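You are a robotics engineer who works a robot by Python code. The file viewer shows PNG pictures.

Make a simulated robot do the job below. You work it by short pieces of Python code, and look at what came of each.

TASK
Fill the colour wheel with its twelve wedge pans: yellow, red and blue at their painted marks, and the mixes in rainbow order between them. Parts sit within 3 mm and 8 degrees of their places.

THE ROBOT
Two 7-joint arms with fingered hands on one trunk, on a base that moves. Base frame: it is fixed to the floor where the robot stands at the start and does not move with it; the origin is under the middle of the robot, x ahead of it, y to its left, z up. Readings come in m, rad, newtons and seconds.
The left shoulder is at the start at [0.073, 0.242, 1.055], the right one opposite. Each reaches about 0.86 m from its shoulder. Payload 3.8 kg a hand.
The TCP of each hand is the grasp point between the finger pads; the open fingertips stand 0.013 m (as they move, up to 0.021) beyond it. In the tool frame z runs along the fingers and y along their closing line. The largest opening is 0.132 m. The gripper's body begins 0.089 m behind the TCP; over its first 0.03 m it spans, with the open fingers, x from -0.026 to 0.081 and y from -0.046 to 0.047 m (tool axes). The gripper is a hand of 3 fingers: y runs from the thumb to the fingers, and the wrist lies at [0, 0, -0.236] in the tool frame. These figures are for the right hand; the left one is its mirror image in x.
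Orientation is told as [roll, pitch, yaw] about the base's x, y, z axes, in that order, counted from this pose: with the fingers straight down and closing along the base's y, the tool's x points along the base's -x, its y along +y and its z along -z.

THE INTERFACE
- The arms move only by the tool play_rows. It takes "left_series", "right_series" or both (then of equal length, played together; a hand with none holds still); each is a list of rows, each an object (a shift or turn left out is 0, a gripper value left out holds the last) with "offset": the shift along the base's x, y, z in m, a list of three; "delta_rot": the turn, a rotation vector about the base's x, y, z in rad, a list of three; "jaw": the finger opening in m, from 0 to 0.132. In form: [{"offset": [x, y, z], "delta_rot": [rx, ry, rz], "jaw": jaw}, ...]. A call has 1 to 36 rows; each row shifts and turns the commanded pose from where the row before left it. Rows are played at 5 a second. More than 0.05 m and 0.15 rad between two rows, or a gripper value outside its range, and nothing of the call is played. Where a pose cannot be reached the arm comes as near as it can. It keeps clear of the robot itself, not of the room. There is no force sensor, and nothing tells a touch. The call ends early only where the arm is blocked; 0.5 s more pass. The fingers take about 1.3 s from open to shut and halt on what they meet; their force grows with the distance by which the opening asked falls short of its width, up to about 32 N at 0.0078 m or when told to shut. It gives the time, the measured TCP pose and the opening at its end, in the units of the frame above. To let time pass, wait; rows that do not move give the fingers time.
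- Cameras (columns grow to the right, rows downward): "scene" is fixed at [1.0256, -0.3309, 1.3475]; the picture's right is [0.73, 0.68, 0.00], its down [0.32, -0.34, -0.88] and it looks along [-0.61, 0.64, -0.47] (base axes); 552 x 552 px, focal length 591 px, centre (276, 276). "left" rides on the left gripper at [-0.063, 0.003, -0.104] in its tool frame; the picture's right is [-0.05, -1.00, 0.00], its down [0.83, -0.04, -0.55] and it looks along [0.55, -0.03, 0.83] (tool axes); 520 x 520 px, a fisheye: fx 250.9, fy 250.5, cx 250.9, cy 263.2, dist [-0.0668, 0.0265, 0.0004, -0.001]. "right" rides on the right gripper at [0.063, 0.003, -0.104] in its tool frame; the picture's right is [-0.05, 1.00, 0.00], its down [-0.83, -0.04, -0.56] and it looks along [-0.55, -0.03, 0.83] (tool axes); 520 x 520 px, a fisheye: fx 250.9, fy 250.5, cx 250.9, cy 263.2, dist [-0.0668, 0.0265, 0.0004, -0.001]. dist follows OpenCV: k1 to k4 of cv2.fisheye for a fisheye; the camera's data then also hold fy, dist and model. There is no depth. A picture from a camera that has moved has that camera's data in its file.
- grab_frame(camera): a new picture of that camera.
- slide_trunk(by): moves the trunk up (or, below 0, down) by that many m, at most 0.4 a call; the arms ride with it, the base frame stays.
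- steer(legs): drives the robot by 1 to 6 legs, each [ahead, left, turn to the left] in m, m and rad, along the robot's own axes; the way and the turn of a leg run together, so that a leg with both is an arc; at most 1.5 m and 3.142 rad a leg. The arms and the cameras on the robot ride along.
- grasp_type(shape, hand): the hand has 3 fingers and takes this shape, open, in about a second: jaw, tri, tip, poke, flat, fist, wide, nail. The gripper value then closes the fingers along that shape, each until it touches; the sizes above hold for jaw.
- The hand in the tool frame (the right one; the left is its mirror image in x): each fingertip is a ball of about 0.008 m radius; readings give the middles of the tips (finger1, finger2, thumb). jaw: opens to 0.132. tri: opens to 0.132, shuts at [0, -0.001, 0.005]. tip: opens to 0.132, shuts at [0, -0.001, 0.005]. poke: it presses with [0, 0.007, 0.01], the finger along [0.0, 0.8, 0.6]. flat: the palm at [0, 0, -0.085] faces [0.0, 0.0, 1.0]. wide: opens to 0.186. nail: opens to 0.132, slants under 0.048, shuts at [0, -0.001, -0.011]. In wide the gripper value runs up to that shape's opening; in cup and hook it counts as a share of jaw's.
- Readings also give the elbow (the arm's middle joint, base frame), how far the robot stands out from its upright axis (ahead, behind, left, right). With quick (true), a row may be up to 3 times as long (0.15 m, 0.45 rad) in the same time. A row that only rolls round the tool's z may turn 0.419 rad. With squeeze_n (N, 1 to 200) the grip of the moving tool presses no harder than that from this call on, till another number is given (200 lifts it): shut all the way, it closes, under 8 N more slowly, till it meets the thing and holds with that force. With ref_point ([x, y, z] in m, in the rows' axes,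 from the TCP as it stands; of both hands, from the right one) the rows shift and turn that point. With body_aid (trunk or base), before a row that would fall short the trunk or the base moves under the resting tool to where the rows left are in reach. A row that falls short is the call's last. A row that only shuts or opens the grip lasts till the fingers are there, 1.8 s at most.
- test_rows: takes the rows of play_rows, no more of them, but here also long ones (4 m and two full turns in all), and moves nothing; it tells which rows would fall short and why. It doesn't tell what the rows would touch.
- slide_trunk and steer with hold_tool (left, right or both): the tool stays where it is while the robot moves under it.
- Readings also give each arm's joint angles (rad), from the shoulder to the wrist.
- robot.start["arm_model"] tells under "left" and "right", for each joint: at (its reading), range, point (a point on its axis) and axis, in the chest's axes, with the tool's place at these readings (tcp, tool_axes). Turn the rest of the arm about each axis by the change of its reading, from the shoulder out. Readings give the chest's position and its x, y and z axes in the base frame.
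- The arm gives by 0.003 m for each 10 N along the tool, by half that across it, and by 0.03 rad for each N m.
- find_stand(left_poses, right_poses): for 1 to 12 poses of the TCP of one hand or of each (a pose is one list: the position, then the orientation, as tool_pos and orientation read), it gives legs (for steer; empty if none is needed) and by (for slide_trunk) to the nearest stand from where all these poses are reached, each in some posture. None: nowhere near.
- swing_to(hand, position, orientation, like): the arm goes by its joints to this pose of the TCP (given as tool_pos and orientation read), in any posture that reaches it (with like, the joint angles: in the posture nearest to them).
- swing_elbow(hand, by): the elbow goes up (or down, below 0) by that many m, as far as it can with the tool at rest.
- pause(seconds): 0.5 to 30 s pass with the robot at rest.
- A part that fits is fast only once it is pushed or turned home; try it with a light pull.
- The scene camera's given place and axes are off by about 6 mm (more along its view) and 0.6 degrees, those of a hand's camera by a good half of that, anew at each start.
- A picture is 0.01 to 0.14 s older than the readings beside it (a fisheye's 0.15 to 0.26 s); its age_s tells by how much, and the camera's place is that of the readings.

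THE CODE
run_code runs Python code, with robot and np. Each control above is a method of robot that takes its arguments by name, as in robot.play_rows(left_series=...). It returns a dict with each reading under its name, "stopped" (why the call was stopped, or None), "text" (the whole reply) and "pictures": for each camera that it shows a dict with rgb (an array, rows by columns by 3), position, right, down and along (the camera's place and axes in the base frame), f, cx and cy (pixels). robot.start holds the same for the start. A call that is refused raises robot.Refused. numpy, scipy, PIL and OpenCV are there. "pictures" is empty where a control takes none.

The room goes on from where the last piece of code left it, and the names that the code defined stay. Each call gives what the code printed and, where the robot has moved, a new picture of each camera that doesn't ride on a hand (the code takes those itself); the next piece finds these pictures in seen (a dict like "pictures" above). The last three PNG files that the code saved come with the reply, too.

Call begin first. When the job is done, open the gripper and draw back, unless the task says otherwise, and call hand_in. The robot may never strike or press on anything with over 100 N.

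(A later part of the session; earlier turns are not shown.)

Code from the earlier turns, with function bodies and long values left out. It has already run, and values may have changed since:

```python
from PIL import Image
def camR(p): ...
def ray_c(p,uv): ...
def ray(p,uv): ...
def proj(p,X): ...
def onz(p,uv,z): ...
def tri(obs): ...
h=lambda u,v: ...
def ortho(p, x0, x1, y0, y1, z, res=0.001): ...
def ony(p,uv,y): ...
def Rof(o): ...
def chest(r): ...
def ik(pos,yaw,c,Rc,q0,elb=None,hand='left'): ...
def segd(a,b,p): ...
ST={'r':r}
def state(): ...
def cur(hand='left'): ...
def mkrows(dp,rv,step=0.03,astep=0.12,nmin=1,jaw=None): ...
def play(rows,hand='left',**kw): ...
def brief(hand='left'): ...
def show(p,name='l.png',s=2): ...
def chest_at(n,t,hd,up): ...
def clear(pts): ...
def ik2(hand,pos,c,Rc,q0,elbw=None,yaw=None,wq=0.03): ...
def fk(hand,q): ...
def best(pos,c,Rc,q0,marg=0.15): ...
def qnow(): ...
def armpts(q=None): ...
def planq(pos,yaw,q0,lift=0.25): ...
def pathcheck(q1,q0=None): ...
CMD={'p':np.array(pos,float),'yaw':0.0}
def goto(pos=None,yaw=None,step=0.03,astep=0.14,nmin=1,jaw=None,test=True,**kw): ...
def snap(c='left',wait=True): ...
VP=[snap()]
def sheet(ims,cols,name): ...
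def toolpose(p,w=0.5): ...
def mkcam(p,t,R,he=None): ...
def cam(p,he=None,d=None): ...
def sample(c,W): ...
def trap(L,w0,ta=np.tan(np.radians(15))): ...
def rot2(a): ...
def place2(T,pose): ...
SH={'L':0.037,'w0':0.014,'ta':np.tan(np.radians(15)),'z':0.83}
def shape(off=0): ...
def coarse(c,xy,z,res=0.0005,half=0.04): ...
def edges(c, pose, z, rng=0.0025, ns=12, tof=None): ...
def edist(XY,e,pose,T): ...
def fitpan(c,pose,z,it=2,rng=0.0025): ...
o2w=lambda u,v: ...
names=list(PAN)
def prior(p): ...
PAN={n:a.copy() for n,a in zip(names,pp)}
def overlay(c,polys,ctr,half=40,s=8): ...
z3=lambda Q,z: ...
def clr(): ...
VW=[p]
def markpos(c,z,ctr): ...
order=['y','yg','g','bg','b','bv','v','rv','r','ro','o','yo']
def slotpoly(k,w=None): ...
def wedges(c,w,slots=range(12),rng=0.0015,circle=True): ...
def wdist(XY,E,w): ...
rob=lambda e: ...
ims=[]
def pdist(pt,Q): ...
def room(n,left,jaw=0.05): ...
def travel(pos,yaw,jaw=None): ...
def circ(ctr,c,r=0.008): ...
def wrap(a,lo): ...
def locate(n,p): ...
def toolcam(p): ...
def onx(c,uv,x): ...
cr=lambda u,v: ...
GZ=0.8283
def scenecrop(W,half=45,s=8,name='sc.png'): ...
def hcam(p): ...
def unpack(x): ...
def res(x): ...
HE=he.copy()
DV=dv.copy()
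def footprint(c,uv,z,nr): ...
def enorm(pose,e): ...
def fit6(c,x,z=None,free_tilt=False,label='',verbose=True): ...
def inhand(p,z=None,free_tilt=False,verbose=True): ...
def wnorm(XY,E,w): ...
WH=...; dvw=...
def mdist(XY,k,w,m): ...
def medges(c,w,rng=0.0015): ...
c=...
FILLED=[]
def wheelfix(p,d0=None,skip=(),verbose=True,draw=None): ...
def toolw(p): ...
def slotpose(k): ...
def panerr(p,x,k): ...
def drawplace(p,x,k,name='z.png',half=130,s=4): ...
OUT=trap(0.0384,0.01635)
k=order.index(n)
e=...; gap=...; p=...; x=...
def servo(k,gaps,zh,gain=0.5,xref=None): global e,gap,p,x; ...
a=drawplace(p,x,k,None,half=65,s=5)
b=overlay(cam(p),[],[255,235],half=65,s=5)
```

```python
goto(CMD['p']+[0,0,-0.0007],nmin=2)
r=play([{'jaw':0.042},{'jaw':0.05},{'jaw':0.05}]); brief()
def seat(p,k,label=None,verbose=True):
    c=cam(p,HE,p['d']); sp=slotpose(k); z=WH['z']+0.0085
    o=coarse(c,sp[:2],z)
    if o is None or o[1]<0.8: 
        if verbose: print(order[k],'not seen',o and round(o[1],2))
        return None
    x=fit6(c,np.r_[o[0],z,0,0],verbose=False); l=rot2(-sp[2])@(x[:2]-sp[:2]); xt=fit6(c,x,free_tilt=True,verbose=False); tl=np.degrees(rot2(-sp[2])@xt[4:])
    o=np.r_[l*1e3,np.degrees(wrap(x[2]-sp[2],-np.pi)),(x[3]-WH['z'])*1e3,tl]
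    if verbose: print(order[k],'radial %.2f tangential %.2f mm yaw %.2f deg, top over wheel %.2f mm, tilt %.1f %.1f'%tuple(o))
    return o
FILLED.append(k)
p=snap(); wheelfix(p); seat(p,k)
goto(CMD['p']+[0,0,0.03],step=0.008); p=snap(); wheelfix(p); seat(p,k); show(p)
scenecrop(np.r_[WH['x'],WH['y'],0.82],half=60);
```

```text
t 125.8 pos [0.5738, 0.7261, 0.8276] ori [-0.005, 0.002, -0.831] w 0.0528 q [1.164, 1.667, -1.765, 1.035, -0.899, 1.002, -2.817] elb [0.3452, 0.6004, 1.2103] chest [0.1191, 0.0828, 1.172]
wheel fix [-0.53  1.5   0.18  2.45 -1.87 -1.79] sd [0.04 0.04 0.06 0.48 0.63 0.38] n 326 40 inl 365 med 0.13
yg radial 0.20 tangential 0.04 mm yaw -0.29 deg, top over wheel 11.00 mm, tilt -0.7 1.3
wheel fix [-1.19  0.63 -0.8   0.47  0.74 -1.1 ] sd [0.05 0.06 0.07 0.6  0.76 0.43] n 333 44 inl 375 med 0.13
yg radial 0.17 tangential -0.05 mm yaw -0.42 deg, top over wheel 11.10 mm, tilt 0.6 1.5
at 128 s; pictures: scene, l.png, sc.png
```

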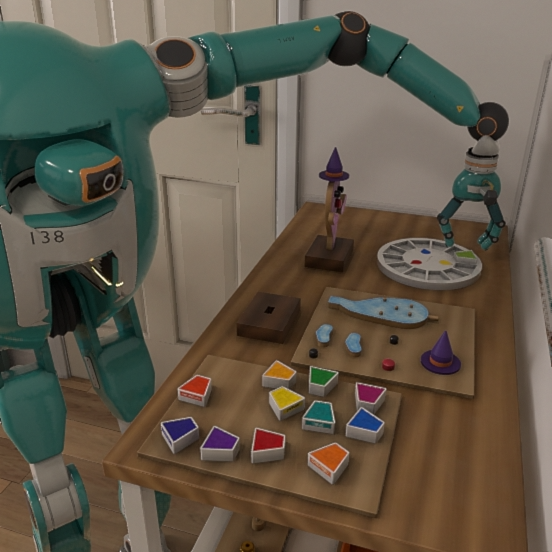

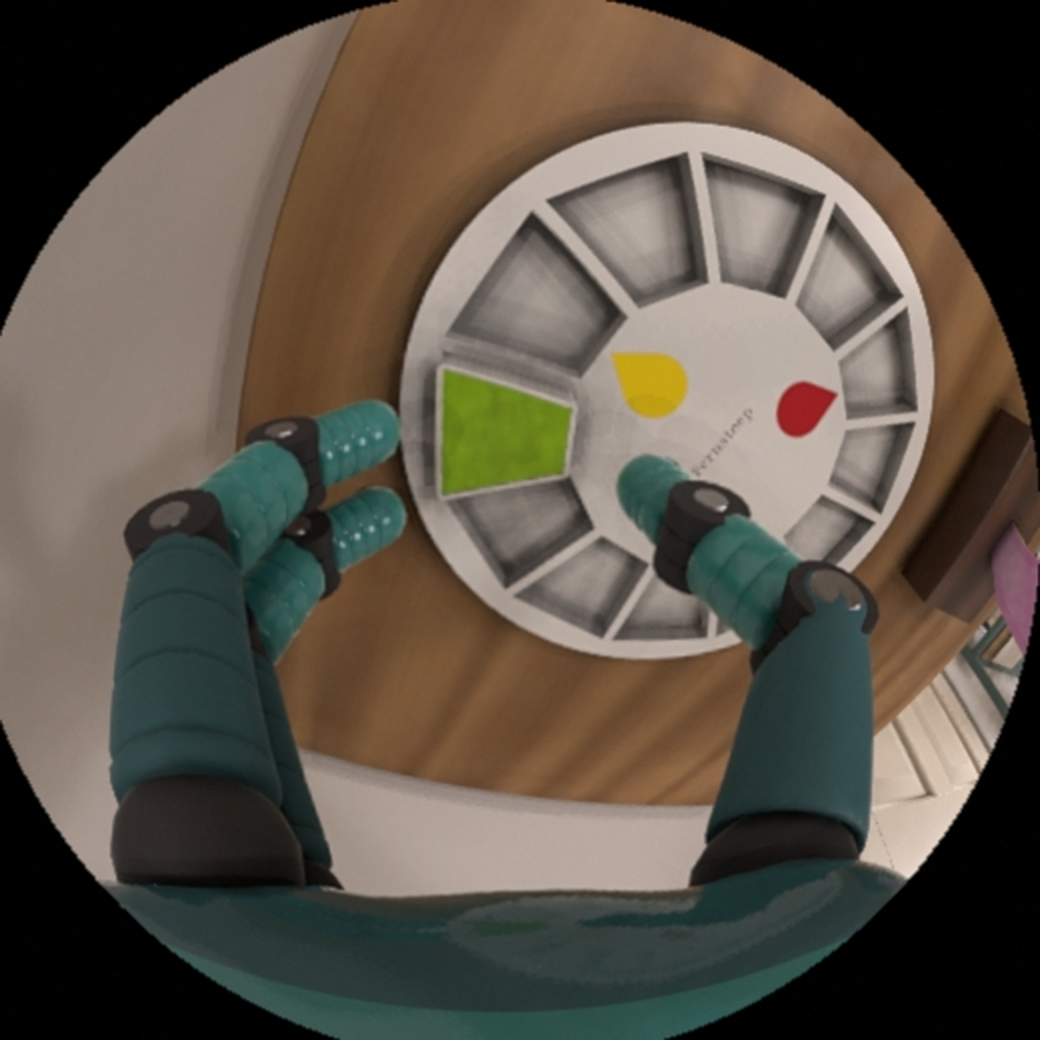

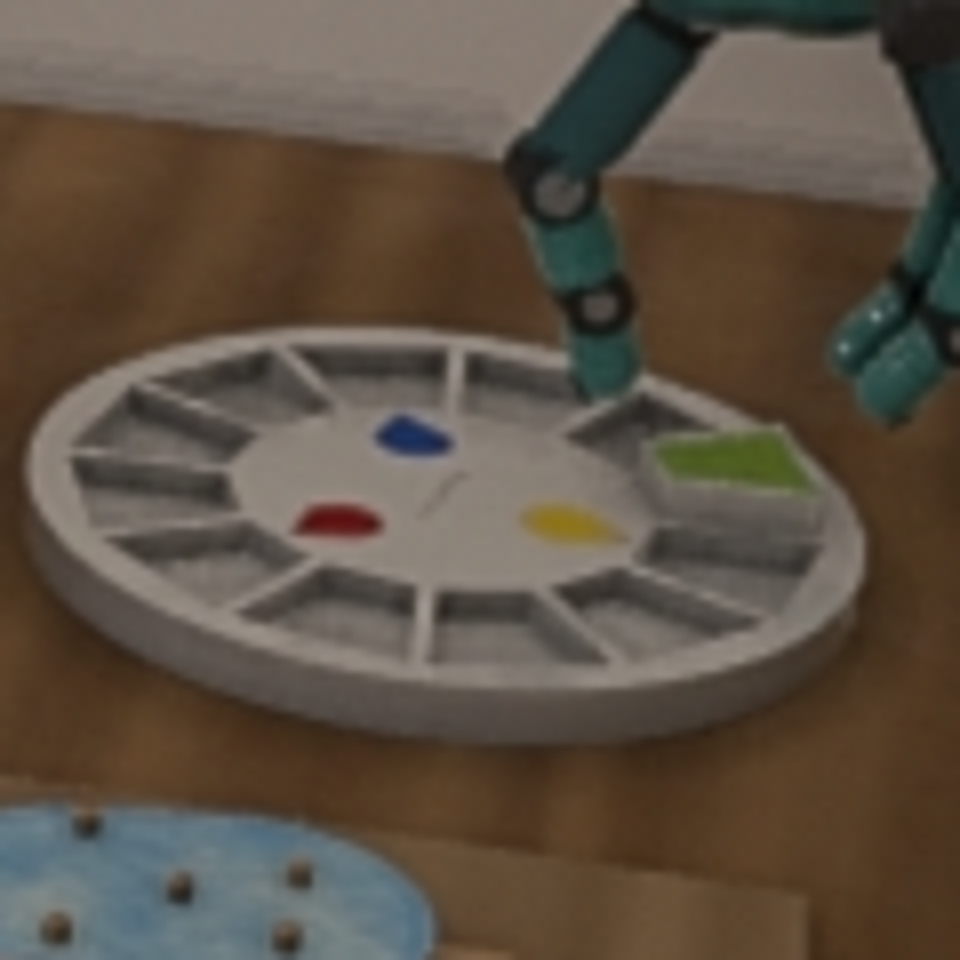

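```python
import matplotlib; matplotlib.use('Agg'); import matplotlib.pyplot as plt
fig,ax=plt.subplots(2,1,figsize=(10,9))
zs=np.arange(0.004,-0.018,-0.0002)
views=[(cam(q,HE,dvw[i]),i) for i,q in enumerate(VW)][2:]
for c,i in views:
    for kk in range(12):
        Q=slotpoly(kk)
        for e_ in (1,):
            a,b=Q[e_],Q[(e_+1)%4]; d=(b-a)/np.linalg.norm(b-a); nr=np.array([d[1],-d[0]]); m=(a+b)/2
            if (m-c['position'][:2])@nr>0.115:
                pts=a+(b-a)*np.linspace(.35,.65,9)[:,None]
                W=np.concatenate([np.broadcast_to(pts[:,None,:],(9,len(zs),2)),np.broadcast_to((WH['z']+zs)[None,:,None],(9,len(zs),1))],-1)
                ax[0].plot(-zs*1000,sample(c,W).mean((0,2)))
ax[0].grid(); ax[0].set_title('slot wall profile')
zs=np.arange(0.004,-0.026,-0.0002)
for i,q in enumerate(VP[:9]):
    c=cam(q,HE,DV[i])
    for m_ in ['o','g','yo','r','b','v']:
        Q=place2(OUT,PAN[m_])
        for e_ in (0,2):
            a,b=Q[e_],Q[(e_+1)%4]; d=(b-a)/np.linalg.norm(b-a); nr=np.array([d[1],-d[0]]); m=(a+b)/2
            if 0.2>(c['position'][:2]-m)@nr>0.09:
                pts=a+(b-a)*np.linspace(.3,.7,9)[:,None]
                W=np.concatenate([np.broadcast_to(pts[:,None,:],(9,len(zs),2)),np.broadcast_to((SH['z']+zs)[None,:,None],(9,len(zs),1))],-1)
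                ax[1].plot(-zs*1000,sample(c,W)[...,2].mean(0))
ax[1].grid(); ax[1].set_title('pan wall profile'); plt.savefig('g.png')
c=cam(p,HE,p['d']); ims=[]
for kk in (5,6,7):
    Q=slotpoly(kk); ims.append(overlay(c,[(z3(Q,WH['z']),'cyan'),(z3(Q,WH['z']-0.008),'magenta')],proj(c,np.r_[Q.mean(0),WH['z']]),half=25,s=9))
sheet(ims,3,'s.png')
```

```text
Traceback (most recent call last):
  File "code39", line 2, in <module>
    import matplotlib; matplotlib.use('Agg'); import matplotlib.pyplot as plt
    ^^^^^^^^^^^^^^^^^
ModuleNotFoundError: No module named 'matplotlib'
at 128 s; pictures: none, as the robot has not moved
```

```python
def wallimg(c,a,b,ztop,z0=0.004,z1=-0.024,res=0.0001):
    zs=np.arange(z0,z1,-res); pts=a+(b-a)*np.linspace(.2,.8,110)[:,None]
    W=np.concatenate([np.broadcast_to(pts[None],(len(zs),110,2)),np.broadcast_to((ztop+zs)[:,None,None],(len(zs),110,1))],-1)
    im=np.clip(sample(c,W)*1.3,0,255).astype(np.uint8)
    for mm in range(0,24,2): im[int((z0+mm/1000)/res),:(16 if mm%10==0 else 6)]=[0,255,255]
    return im
A=[];B=[]
for c in [cam(q,HE,dvw[i]) for i,q in enumerate(VW)][3:5]+[cam(p,HE,p['d'])]:
    for kk in range(12):
        Q=slotpoly(kk); a,b=Q[1],Q[2]; d=(b-a)/np.linalg.norm(b-a); nr=np.array([d[1],-d[0]]); m=(a+b)/2
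        if (m-c['position'][:2])@nr>0.125: A.append(wallimg(c,a,b,WH['z']))
for i,q in enumerate(VP[:9]):
    c=cam(q,HE,DV[i])
    for m_ in ['o','g','yo','r','b','v']:
        Q=place2(OUT,PAN[m_])
        for e_ in (0,2):
            a,b=Q[e_],Q[(e_+1)%4]; d=(b-a)/np.linalg.norm(b-a); nr=np.array([d[1],-d[0]]); m=(a+b)/2
            if 0.2>(c['position'][:2]-m)@nr>0.1: B.append(wallimg(c,a,b,SH['z']))
print(len(A),len(B)); A=(A+[A[0]*0]*12)[:12]; B=(B+[A[0]*0]*12)[:12]
sheet(A+B,12,'s.png')
```

```text
10 8
at 128 s; pictures: s.png
```

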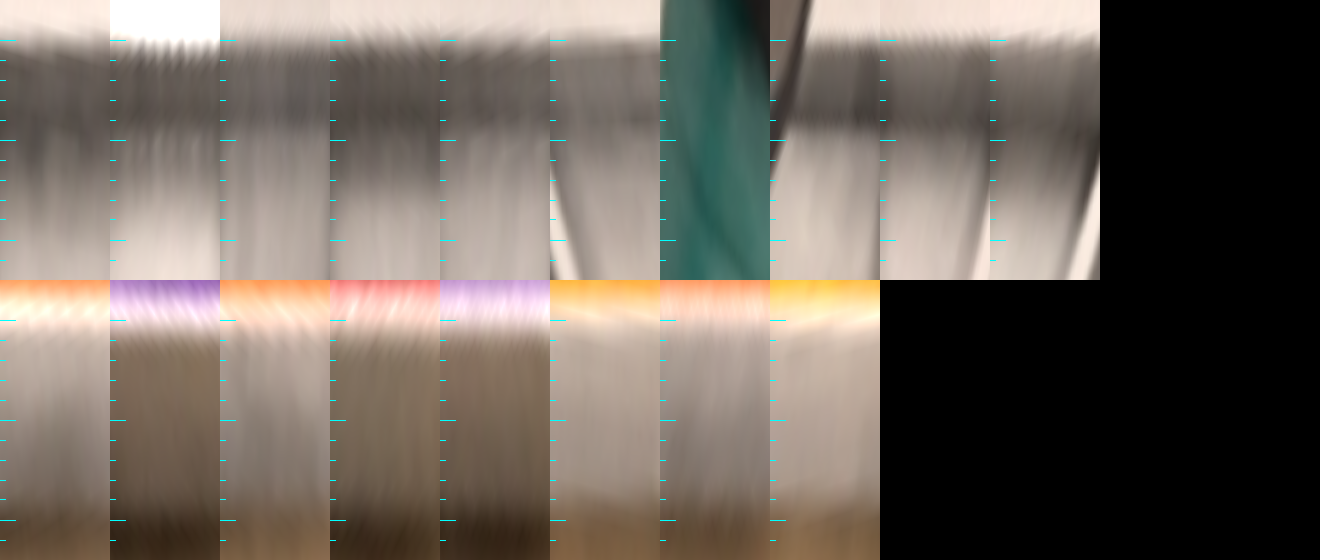

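```python
PH=0.0195; LEFT=[m for m in names if m!='yg']; SEAT={}
def survey(p,ms):
    c=cam(p); o_=[]
    for m in ms:
        o=coarse(c,PAN[m][:2],SH['z'])
        if o is None or o[1]<0.82: o_.append(m+':-'); continue
        o_.append('%s:%.1f'%(m,np.linalg.norm(o[0][:2]-PAN[m][:2])*1e3))
    print('others (mm off):',' '.join(o_))
def approach(n,yaw=None,jaw=0.052):
    global p,PO
    yaw=wrap(PAN[n][2]-np.pi/2,-2.95) if yaw is None else yaw
    travel(np.r_[PAN[n][:2],0.868],yaw,jaw=jaw); brief()
    p=snap(); show(p); c=cam(p); o=coarse(c,PAN[n][:2],SH['z'])
    if o is None or o[1]<0.82: raise RuntimeError(f'{n} not where expected {o}')
    x=fit6(c,np.r_[o[0],SH['z'],0,0],z=SH['z'],verbose=False); PO=x[:3]; PO[2]=wrap(PO[2],PAN[n][2]-np.pi)
    print(n,'off by',np.round((PO-PAN[n])*1000,1),'colour',o[3].round(),'room',room(n,LEFT)); survey(p,[m for m in LEFT if m!=n])
def pick(n,shift=-0.001):
    global p,ZH,XH
    t,R=prior(p); u=np.array([np.cos(PO[2]),np.sin(PO[2])]); tgt=PO[:2]+CMD['p'][:2]-t[:2]+shift*u
    yaw=wrap(PO[2]-np.pi/2,CMD['yaw']-np.pi)
    goto(np.r_[tgt,0.846],yaw,step=0.01); q=snap(); x=fit6(hcam(q),np.r_[-shift,0,0,SH['z']-0.846,0,0],verbose=False)
    print('above: x,y %.2f %.2f z %.2f'%(x[0]*1e3,x[1]*1e3,x[3]*1e3))
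    if abs(x[0]+shift)>0.003 or abs(x[1])>0.003: raise RuntimeError('pan is off')
    goto(np.r_[tgt+0.7*rot2(PO[2])@(x[:2]+[shift,0]),GZ],step=0.005)
    q=snap(); x0=inhand(q); zk=SH['z']-prior(q)[0][2]
    if abs(x0[0]+shift)>0.003 or abs(x0[1])>0.003: raise RuntimeError('pan is off')
    r=play([{'jaw':0.0},{'jaw':0.0}],squeeze_n=12); w=r['left_grip_width']
    if not 0.033<w<0.040: raise RuntimeError(f'odd width {w}')
    goto(CMD['p']+[0,0,0.03],step=0.008); p=snap(); x1=inhand(p); inhand(p,free_tilt=True)
    ZH=0.5*(zk+0.0003)+0.5*(x1[3]-0.0003); print('width',w,'z by readings %.2f, used %.2f'%(zk*1e3,ZH*1e3))
    if abs(x1[3]-x0[3])>0.002: raise RuntimeError('pan not held as expected')
    LEFT.remove(n)
def carry(n,yaw=None):
    global p,x,e,gap,k
    k=order.index(n); sp=slotpose(k); yaw=wrap(sp[2]-np.pi/2,-1.2) if yaw is None else yaw
    travel(np.r_[sp[:2],0.90],yaw); brief(); print('clear',clr())
    if clr()<0.14: raise RuntimeError('elbow low')
    goto(np.r_[sp[:2],WH['z']+PH-ZH+0.022],step=0.015); print('clear',clr())
    if clr()<0.118: raise RuntimeError('elbow low')
    p=snap(); wheelfix(p,skip=(k,)); x=inhand(p,z=ZH); e,gap=panerr(p,x,k)
    if p['inl']<60: raise RuntimeError('wheel not found')
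    servo(k,[0.008],ZH,gain=0.9); servo(k,[0.004,0.002],ZH,gain=0.6)
    for i in range(5):
        if np.hypot(*e[:2])<0.00035 and abs(e[2])<0.008: break
        servo(k,[0.0015],ZH,gain=0.5)
    print('clear',clr()); look()
def look():
    a=drawplace(p,x,k,None,half=65,s=5); b=overlay(cam(p),[],[255,235],half=65,s=5); Image.fromarray(np.hstack([a,b])).save('z2.png')
def insert(n):
    global p
    if np.hypot(*e[:2])>0.0005: raise RuntimeError('not lined up')
    servo(k,[-0.001,-0.004,-0.0066],ZH,xref=x.copy())
    if gap>-0.004: raise RuntimeError('did not go in')
    play([{'jaw':0.042},{'jaw':0.05},{'jaw':0.05}]); FILLED.append(k)
    goto(CMD['p']+[0,0,0.03],step=0.008); p=snap(); wheelfix(p); SEAT[n]=seat(p,k); show(p,'w.png',1)
def servo(k,gaps,zh,gain=0.5,xref=None):
    global e,gap,x,p
    for g in gaps:
        goto(CMD['p']+[gain*e[0],gain*e[1],g-gap],CMD['yaw']+gain*e[2],step=0.004,nmin=2)
        p=snap(); wheelfix(p,skip=(k,),verbose=False); x=inhand(p,z=zh,verbose=False); e,gap=panerr(p,x,k)
        if p['inl']<60: raise RuntimeError('wheel not found')
        if xref is not None and (np.hypot(*(x-xref)[:2])>0.0008 or abs(x[2]-xref[2])>0.03): look(); raise RuntimeError(f'pan shifted in the hand {x-xref}')
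approach('o')
```

```text
t 135.3 pos [0.7166, 0.1013, 0.8676] ori [-0.002, 0.002, 3.059] w 0.0508 q [1.67, 0.627, -1.609, 1.079, -1.389, 1.278, 2.431] elb [0.5234, 0.3162, 1.1842] chest [0.1169, 0.0848, 1.1754]
o off by [ 0.5 -1.3  2.1] colour [178.  83.  31.] room (np.float64(19.3), 'b')
others (mm off): b:1.3 rv:1.0 bg:1.3 r:1.1 g:- v:1.6 yo:- y:1.3 bv:- ro:-
at 136 s; pictures: scene, l.png
```

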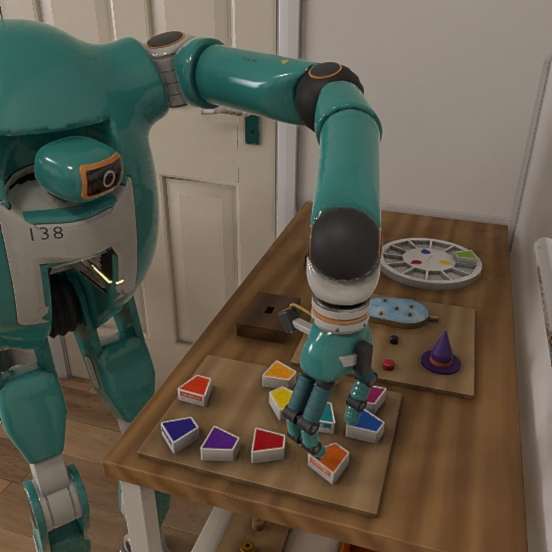

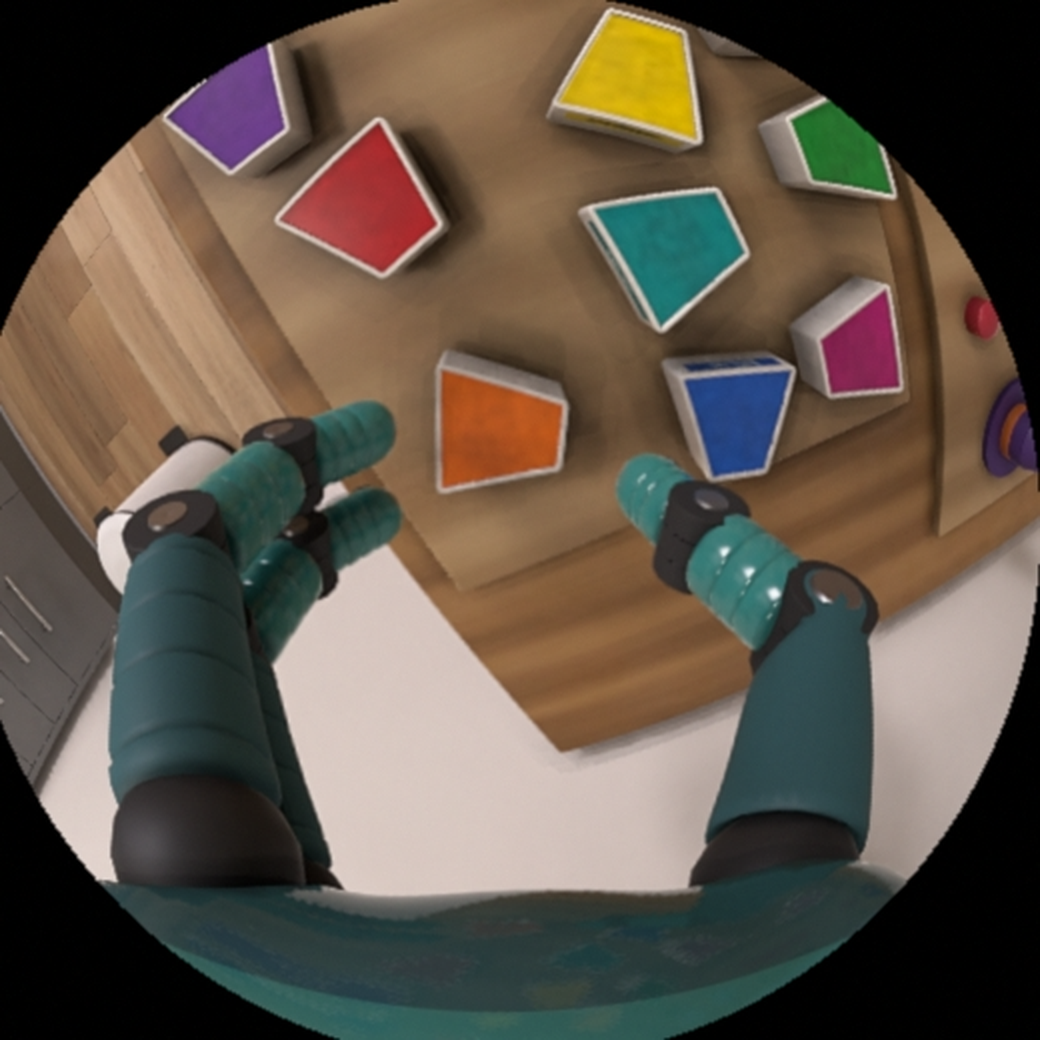

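```python
def elbow_up(zmin=1.26):
    if CMD['p'][2]<0.90: goto(np.r_[CMD['p'][:2],0.90],step=0.02)
    z=ST['r']['left_elbow'][2]
    if z<zmin-0.015:
        ST['r']=robot.swing_elbow(hand='left',by=float(zmin-z)); print('elbow',z,'->',ST['r']['left_elbow'][2],ST['r']['stopped'],ST['r']['left_joint angles'])
pick('o',shift=-0.0005); elbow_up(); carry('o')
```

```text
above: x,y 0.11 -0.33 z -18.41
in hand x,y 0.17 0.77 mm  yaw 0.31 deg  z -0.86 mm  tilt 0.0 0.0 deg  n 84  med 0.09 px  db 0.00
in hand x,y 1.24 0.76 mm  yaw 0.24 deg  z -0.24 mm  tilt 0.0 0.0 deg  n 84  med 0.11 px  db 0.00
in hand x,y 1.18 0.88 mm  yaw -0.07 deg  z -0.38 mm  tilt 1.4 0.4 deg  n 84  med 0.10 px  db 0.00
width 0.0345 z by readings -0.86, used -0.55
elbow 1.2032 -> 1.2572 None [1.948, 0.588, -2.07, 1.093, -0.941, 1.093, 2.325]
t 148.0 pos [0.5652, 0.6271, 0.8976] ori [0.0, 0.002, -2.41] w 0.0345 q [1.888, 1.878, -2.227, 1.543, -1.218, 1.066, 2.328] elb [0.2993, 0.6068, 1.2669] chest [0.1205, 0.0835, 1.1712]
clear 0.188
clear 0.17
wheel fix [-0.82  0.85 -1.29 -0.31 -0.05 -0.95] sd [0.05 0.05 0.08 0.75 0.66 0.41] n 283 44 inl 327 med 0.11
in hand x,y 1.22 1.12 mm  yaw -0.05 deg  z -0.55 mm  tilt -0.0 0.0 deg  n 84  med 0.13 px  db -0.32
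slot minus pan: radial 2.07 tangential -0.73 mm, yaw 0.06 deg, bottom over wheel top 19.19 mm
slot minus pan: radial -0.90 tangential 0.24 mm, yaw 0.01 deg, bottom over wheel top 9.12 mm
slot minus pan: radial 0.22 tangential -0.77 mm, yaw 0.03 deg, bottom over wheel top 3.63 mm
slot minus pan: radial 0.21 tangential 0.17 mm, yaw 0.01 deg, bottom over wheel top 2.40 mm
clear 0.165
at 153 s; pictures: scene, z2.png
```

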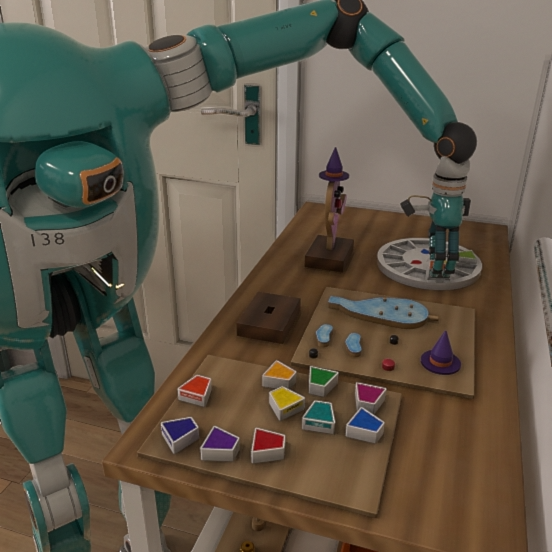

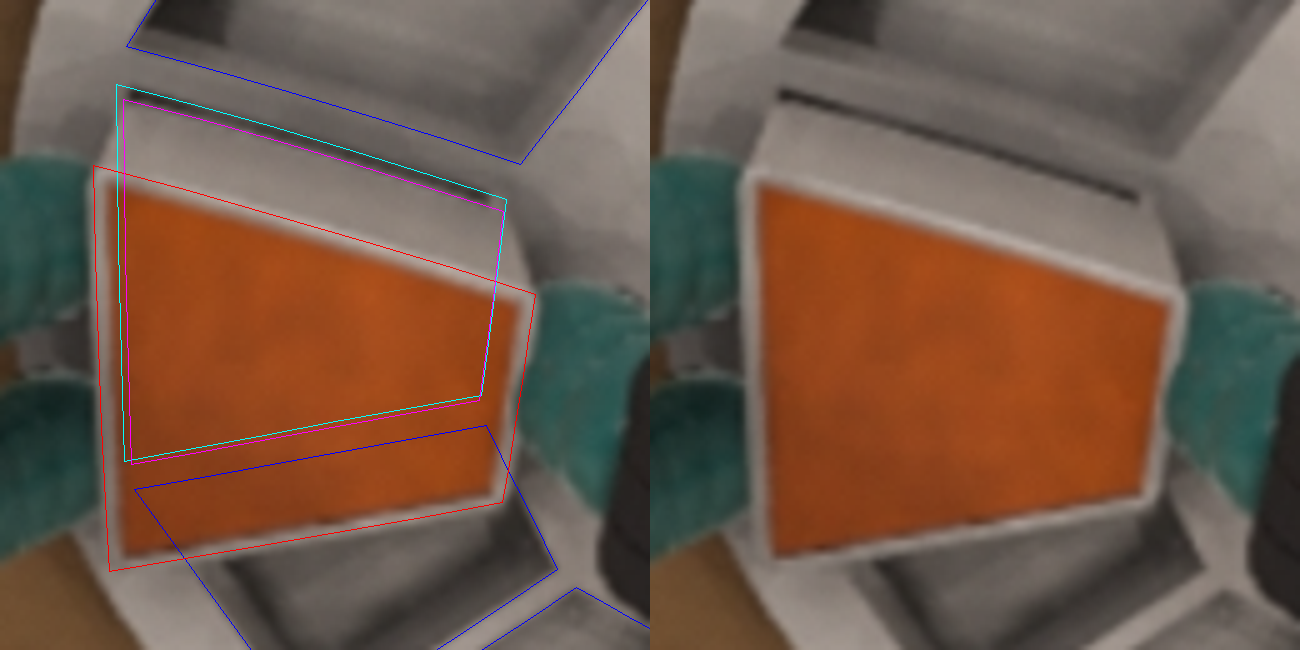

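```python
def insert(n):
    global p
    if np.hypot(*e[:2])>0.0005: raise RuntimeError('not lined up')
    gmin=-(PH-ZH-0.013)+0.001
    servo(k,[-0.001,-0.004,gmin],ZH,xref=x.copy())
    if gap>-0.0035: raise RuntimeError('did not go in')
    play([{'jaw':0.042},{'jaw':0.05},{'jaw':0.05}]); FILLED.append(k)
    goto(CMD['p']+[0,0,0.03],step=0.008); p=snap(); wheelfix(p); SEAT[n]=seat(p,k); show(p,'w.png',1)
    if SEAT[n] is None or abs(SEAT[n][3]-11)>1.3 or np.hypot(*SEAT[n][:2])>1.5: raise RuntimeError('check the seat')
insert('o'); approach('ro')
```

```text
slot minus pan: radial 0.16 tangential 0.21 mm, yaw 0.02 deg, bottom over wheel top -1.54 mm
slot minus pan: radial 0.25 tangential 0.10 mm, yaw 0.04 deg, bottom over wheel top -4.11 mm
slot minus pan: radial 0.07 tangential 0.09 mm, yaw 0.06 deg, bottom over wheel top -4.89 mm
wheel fix [-0.76  0.21 -0.53  0.34  0.21 -0.8 ] sd [0.06 0.06 0.07 0.78 0.65 0.45] n 308 45 inl 349 med 0.10
o radial 0.23 tangential -0.64 mm yaw 0.02 deg, top over wheel 11.02 mm, tilt 0.1 0.8
t 172.2 pos [0.4968, 0.0788, 0.8649] ori [0.001, 0.004, -2.774] w 0.0518 q [1.808, 0.773, -1.723, 2.021, -1.602, 1.143, -2.56] elb [0.5251, 0.3487, 1.2254] chest [0.1217, 0.0835, 1.1706]
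ro off by [ 1.2 -0.4  1. ] colour [171.  54.  34.] room (np.float64(23.2), 'bv')
others (mm off): b:2.7 rv:2.9 bg:2.6 r:2.3 g:2.0 v:- yo:1.5 y:2.0 bv:-
at 173 s; pictures: scene, w.png, l.png
```

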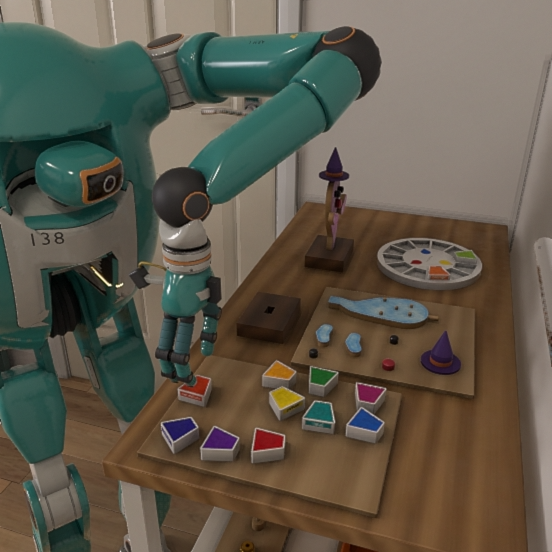

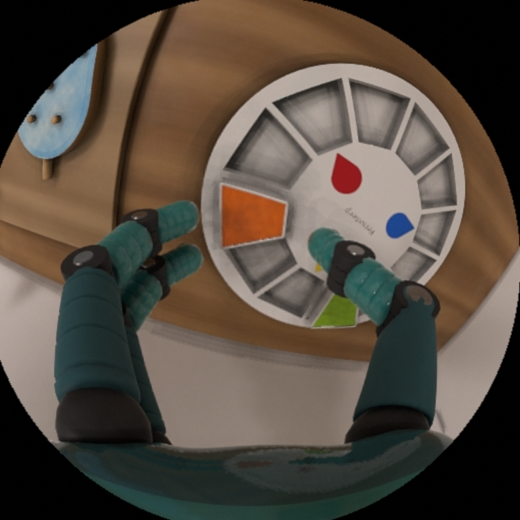

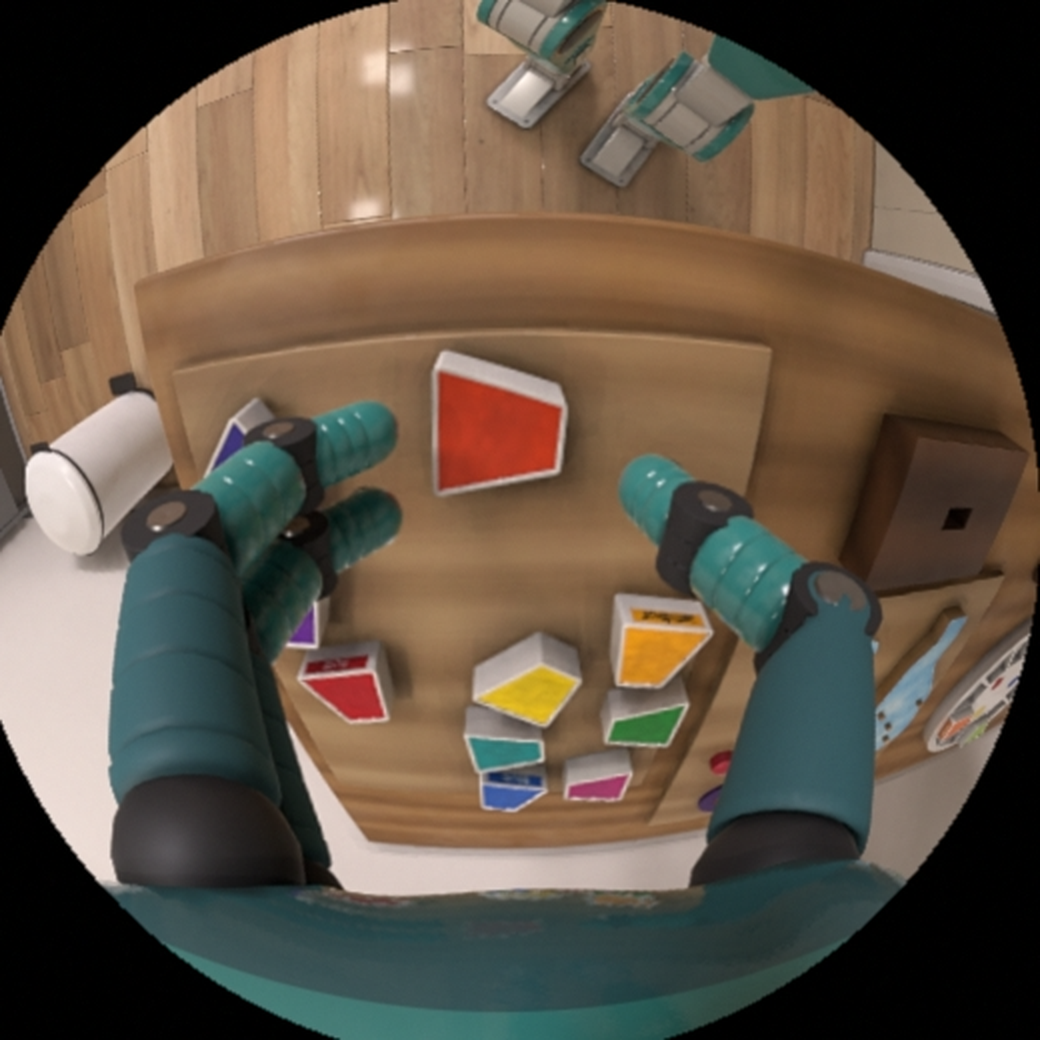

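```python
def insert(n):
    global p
    if np.hypot(*e[:2])>0.0005: raise RuntimeError('not lined up')
    gmin=-(PH-ZH-0.0148)
    servo(k,[-0.001,-0.0035,gmin],ZH,xref=x.copy())
    if gap>-0.003: raise RuntimeError('did not go in')
    play([{'jaw':0.042},{'jaw':0.05},{'jaw':0.05}]); FILLED.append(k)
    goto(CMD['p']+[0,0,0.03],step=0.008); p=snap(); wheelfix(p); SEAT[n]=seat(p,k); show(p,'w.png',1)
    if SEAT[n] is None or abs(SEAT[n][3]-11)>1.3 or np.hypot(*SEAT[n][:2])>1.5: raise RuntimeError('check the seat')
pick('ro',shift=-0.0008); elbow_up(); carry('ro')
```

```text
above: x,y 1.10 -0.29 z -18.40
in hand x,y 0.40 0.04 mm  yaw -0.30 deg  z -0.17 mm  tilt -0.0 -0.0 deg  n 84  med 0.09 px  db 0.00
in hand x,y 0.21 0.02 mm  yaw -0.66 deg  z 0.07 mm  tilt -0.0 -0.0 deg  n 84  med 0.11 px  db 0.00
in hand x,y 0.18 -0.14 mm  yaw -0.75 deg  z 0.40 mm  tilt 0.2 -0.8 deg  n 84  med 0.07 px  db 0.00
width 0.034 z by readings 0.43, used 0.25
t 190.1 pos [0.5298, 0.6094, 0.899] ori [0.003, -0.003, -2.927] w 0.033 q [1.564, 1.998, -1.868, 1.737, -1.293, 1.075, 1.906] elb [0.2616, 0.614, 1.2699] chest [0.122, 0.0837, 1.1705]
clear 0.173
clear 0.152
wheel fix [-1.13  1.27 -0.49  0.6  -0.8  -0.05] sd [0.05 0.04 0.08 0.73 0.64 0.41] n 290 44 inl 334 med 0.11
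in hand x,y -0.77 0.01 mm  yaw -0.42 deg  z 0.25 mm  tilt 0.0 0.0 deg  n 84  med 0.09 px  db -0.02
slot minus pan: radial 4.34 tangential 3.14 mm, yaw 0.23 deg, bottom over wheel top 19.62 mm
slot minus pan: radial -0.72 tangential 0.29 mm, yaw 0.22 deg, bottom over wheel top 7.56 mm
slot minus pan: radial -0.05 tangential 0.71 mm, yaw 0.23 deg, bottom over wheel top 3.72 mm
slot minus pan: radial 0.35 tangential -0.22 mm, yaw -0.25 deg, bottom over wheel top 1.94 mm
slot minus pan: radial -0.22 tangential -0.62 mm, yaw -0.26 deg, bottom over wheel top 1.39 mm
slot minus pan: radial -0.74 tangential 0.26 mm, yaw -0.24 deg, bottom over wheel top 1.35 mm
slot minus pan: radial -0.22 tangential 0.50 mm, yaw 0.21 deg, bottom over wheel top 1.12 mm
slot minus pan: radial -0.33 tangential 0.40 mm, yaw 0.25 deg, bottom over wheel top 1.94 mm
slot minus pan: radial -0.30 tangential 0.46 mm, yaw 0.23 deg, bottom over wheel top 1.93 mm
clear 0.146
at 201 s; pictures: scene, z2.png
```

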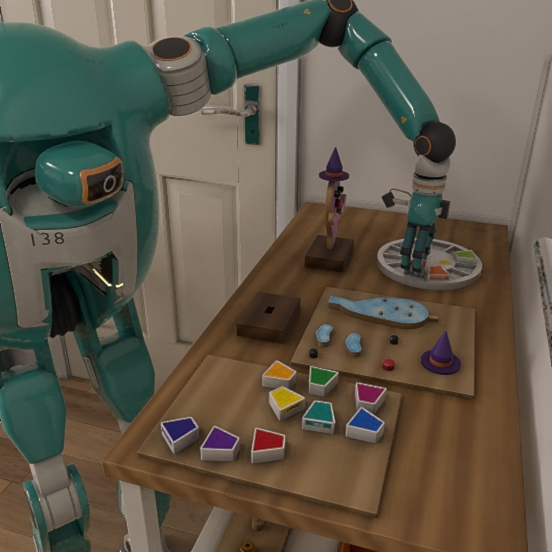

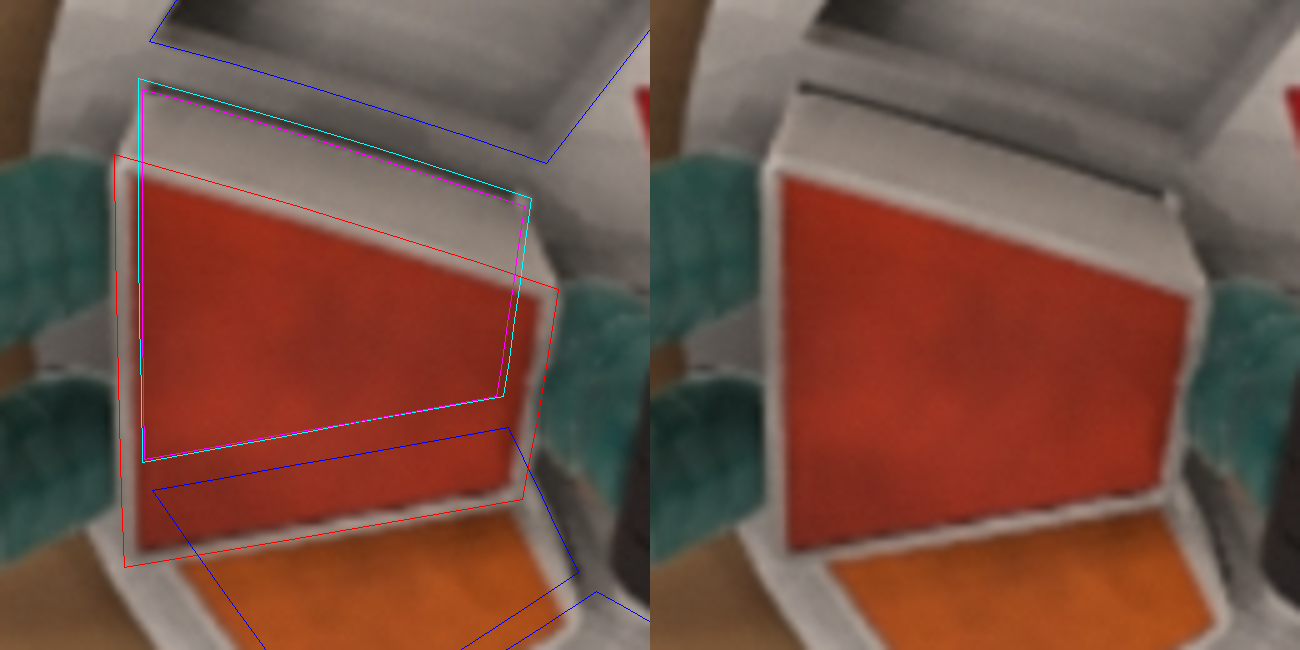

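```python
def servo(k,gaps,zh,gain=0.5,xref=None):
    global e,gap,x,p
    for g in gaps:
        goto(CMD['p']+[gain*e[0],gain*e[1],min(g-gap,0.0 if gap>0.0007 or xref is not None else 1)],CMD['yaw']+(gain*e[2] if abs(e[2])>0.009 else 0),step=0.004,nmin=2)
        p=snap(); wheelfix(p,skip=(k,),verbose=False); x=inhand(p,z=zh,verbose=False); e,gap=panerr(p,x,k)
        if p['inl']<60: raise RuntimeError('wheel not found')
        if xref is not None and (np.hypot(*(x-xref)[:2])>0.0008 or abs(x[2]-xref[2])>0.03): look(); raise RuntimeError(f'pan shifted in the hand {x-xref}')
for i in range(5):
    servo(k,[0.001],ZH,gain=0.5)
    if np.hypot(*e[:2])<0.0004: break
insert('ro'); approach('g')
```

```text
slot minus pan: radial 0.20 tangential -0.36 mm, yaw 0.21 deg, bottom over wheel top 0.74 mm
slot minus pan: radial 0.25 tangential -0.42 mm, yaw 0.16 deg, bottom over wheel top 0.82 mm
slot minus pan: radial -0.33 tangential 0.48 mm, yaw 0.22 deg, bottom over wheel top 0.68 mm
slot minus pan: radial 0.31 tangential -0.42 mm, yaw 0.19 deg, bottom over wheel top 1.66 mm
slot minus pan: radial 0.28 tangential -0.37 mm, yaw 0.22 deg, bottom over wheel top 0.40 mm
slot minus pan: radial 0.46 tangential 0.31 mm, yaw 0.13 deg, bottom over wheel top -1.15 mm
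slot minus pan: radial -0.45 tangential -0.23 mm, yaw 0.16 deg, bottom over wheel top -3.24 mm
slot minus pan: radial -0.46 tangential -0.34 mm, yaw 0.20 deg, bottom over wheel top -3.79 mm
wheel fix [-1.35  1.73 -1.21  0.64  0.54  0.29] sd [0.06 0.05 0.08 0.74 0.69 0.45] n 302 44 inl 346 med 0.12
ro radial -0.06 tangential 0.04 mm yaw 0.05 deg, top over wheel 10.81 mm, tilt 0.6 0.4
t 219.0 pos [0.6111, 0.2094, 0.8646] ori [0.001, 0.0, 0.408] w 0.0516 q [1.628, 1.105, -1.62, 1.824, -1.548, 1.201, 0.065] elb [0.4899, 0.4602, 1.2065] chest [0.1209, 0.083, 1.1694]
g off by [ 1.1 -0.1  1.6] colour [ 41. 114.  48.] room (np.float64(12.0), 'y')
others (mm off): b:2.1 rv:1.7 bg:1.7 r:2.1 v:- yo:0.7 y:- bv:-
at 220 s; pictures: scene, w.png, l.png
```

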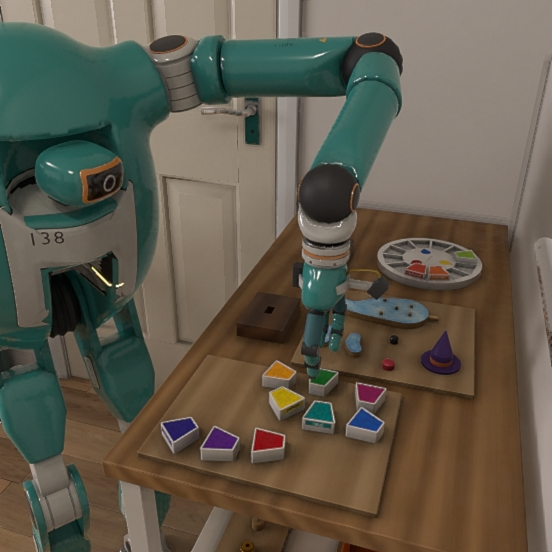

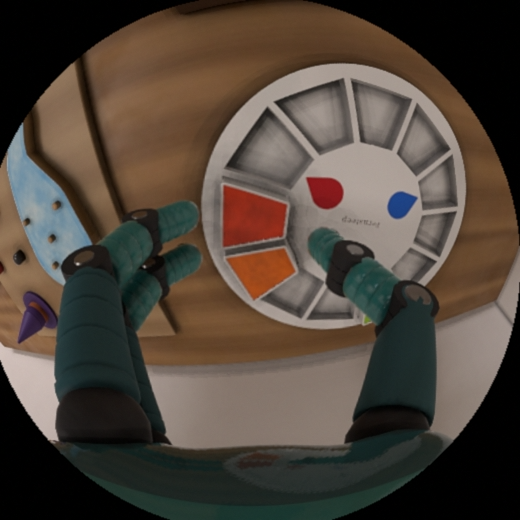

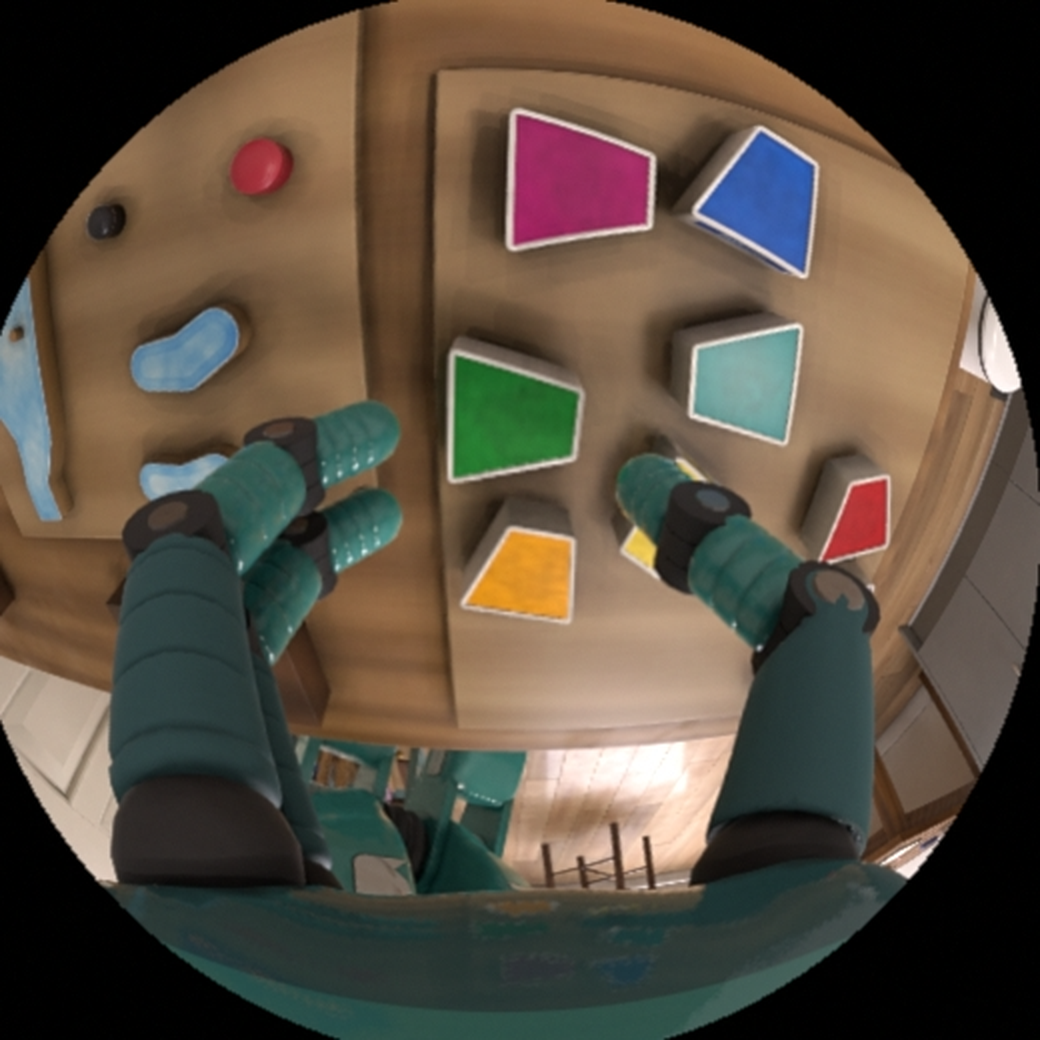

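```python
def miss():
    l=np.abs(rot2(-slotpose(k)[2])@e[:2]); return max(l[0],0.26*l[0]+0.97*l[1])+0.018*abs(e[2])
def carry(n,yaw=None):
    global p,x,e,gap,k
    k=order.index(n); sp=slotpose(k); yaw=wrap(sp[2]-np.pi/2,-1.2) if yaw is None else yaw
    travel(np.r_[sp[:2],0.90],yaw); brief(); lower(n)
def lower(n):
    global p,x,e,gap,k
    k=order.index(n); sp=slotpose(k); print('clear',clr())
    if clr()<0.14: raise RuntimeError('elbow low')
    goto(np.r_[sp[:2],WH['z']+PH-ZH+0.024],step=0.015); print('clear',clr())
    if clr()<0.118: raise RuntimeError('elbow low')
    p=snap(); wheelfix(p,skip=(k,)); x=inhand(p,z=ZH); e,gap=panerr(p,x,k)
    if p['inl']<60: raise RuntimeError('wheel not found')
    servo(k,[0.014],ZH,gain=0.85); servo(k,[0.007,0.004,0.002],ZH,gain=0.5)
    for i in range(8):
        if miss()<0.00045+0.00002*i: break
        servo(k,[0.0012],ZH,gain=0.35)
    print('clear',clr(),'miss %.2f'%(miss()*1e3)); look()
def insert(n):
    global p
    if miss()>0.0006: raise RuntimeError('not lined up')
    gmin=-(PH-ZH-0.0145); xr=x.copy()
    servo(k,[-0.0012],ZH,gain=0.0,xref=xr); servo(k,[-0.0035,gmin],ZH,gain=0.25,xref=xr)
    if gap>-0.003: raise RuntimeError('did not go in')
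    play([{'jaw':0.042},{'jaw':0.05},{'jaw':0.05}]); FILLED.append(k)
    goto(CMD['p']+[0,0,0.03],step=0.008); p=snap(); wheelfix(p); SEAT[n]=seat(p,k); show(p,'w.png',1)
    if SEAT[n] is None or abs(SEAT[n][3]-11)>1.3 or np.hypot(*SEAT[n][:2])>1.5: raise RuntimeError('check the seat')
GZ=0.8288
pick('g',shift=-0.0005); elbow_up(); carry('g'); insert('g'); approach('yo')
```

```text
above: x,y 0.27 -0.22 z -16.84
in hand x,y -1.05 -0.84 mm  yaw -0.45 deg  z 0.86 mm  tilt 0.0 0.0 deg  n 84  med 0.11 px  db 0.00
in hand x,y 0.34 -0.87 mm  yaw -0.79 deg  z 1.46 mm  tilt 0.0 0.0 deg  n 84  med 0.10 px  db 0.00
in hand x,y 0.46 -0.49 mm  yaw -0.52 deg  z 0.68 mm  tilt -0.7 1.6 deg  n 84  med 0.08 px  db 0.00
width 0.0348 z by readings -0.04, used 0.71
elbow 1.2252 -> 1.2615 None [1.859, 1.112, -1.84, 1.833, -1.396, 1.11, 0.028]
t 232.1 pos [0.5377, 0.7482, 0.8946] ori [0.005, -0.003, -0.313] w 0.0346 q [1.435, 1.855, -1.957, 1.145, -0.941, 1.084, -2.328] elb [0.3033, 0.608, 1.2516] chest [0.1193, 0.0837, 1.172]
clear 0.203
clear 0.183
wheel fix [-2.2   1.09 -0.77 -0.7   0.79 -1.91] sd [0.08 0.05 0.08 0.73 0.93 0.55] n 191 44 inl 234 med 0.14
in hand x,y 0.24 -0.82 mm  yaw -0.80 deg  z 0.71 mm  tilt 0.0 0.0 deg  n 83  med 0.10 px  db -0.22
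slot minus pan: radial -1.17 tangential -3.42 mm, yaw 0.50 deg, bottom over wheel top 20.64 mm
slot minus pan: radial -0.29 tangential -1.65 mm, yaw 0.50 deg, bottom over wheel top 13.95 mm
slot minus pan: radial -0.20 tangential 0.55 mm, yaw 0.56 deg, bottom over wheel top 7.57 mm
slot minus pan: radial 0.02 tangential 0.40 mm, yaw 0.26 deg, bottom over wheel top 4.48 mm
slot minus pan: radial 0.77 tangential 0.03 mm, yaw 0.24 deg, bottom over wheel top 1.88 mm
slot minus pan: radial 0.79 tangential 0.17 mm, yaw 0.29 deg, bottom over wheel top 0.69 mm
slot minus pan: radial 0.41 tangential -0.67 mm, yaw 0.25 deg, bottom over wheel top 1.51 mm
slot minus pan: radial -0.60 tangential -0.24 mm, yaw 0.22 deg, bottom over wheel top 1.51 mm
slot minus pan: radial -0.53 tangential -0.14 mm, yaw 0.27 deg, bottom over wheel top 1.44 mm
slot minus pan: radial -0.53 tangential -0.21 mm, yaw 0.26 deg, bottom over wheel top 1.44 mm
slot minus pan: radial 0.09 tangential -0.41 mm, yaw 0.32 deg, bottom over wheel top 1.15 mm
clear 0.173 miss 0.52
slot minus pan: radial -0.06 tangential -0.37 mm, yaw 0.27 deg, bottom over wheel top -1.78 mm
slot minus pan: radial -0.02 tangential -0.37 mm, yaw 0.28 deg, bottom over wheel top -2.87 mm
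slot minus pan: radial 0.01 tangential -0.44 mm, yaw 0.23 deg, bottom over wheel top -3.50 mm
wheel fix [-1.41  0.7  -0.86  0.12 -0.06  0.02] sd [0.08 0.06 0.08 0.72 0.93 0.54] n 218 44 inl 261 med 0.13
g radial 0.19 tangential -0.07 mm yaw -1.06 deg, top over wheel 11.02 mm, tilt 0.2 0.7
t 257.0 pos [0.5595, 0.1799, 0.8661] ori [0.0, -0.001, 1.815] w 0.0521 q [1.761, 1.066, -1.772, 1.997, -1.566, 1.105, 1.691] elb [0.4973, 0.4417, 1.2337] chest [0.1211, 0.0827, 1.1707]
yo off by [ 1.8 -0.5 -1.2] colour [224. 153.  69.] room (np.float64(22.2), 'y')
others (mm off): b:- rv:1.7 bg:- r:1.7 v:1.5 y:1.5 bv:1.7
at 257 s; pictures: scene, z2.png, w.png, l.png
```

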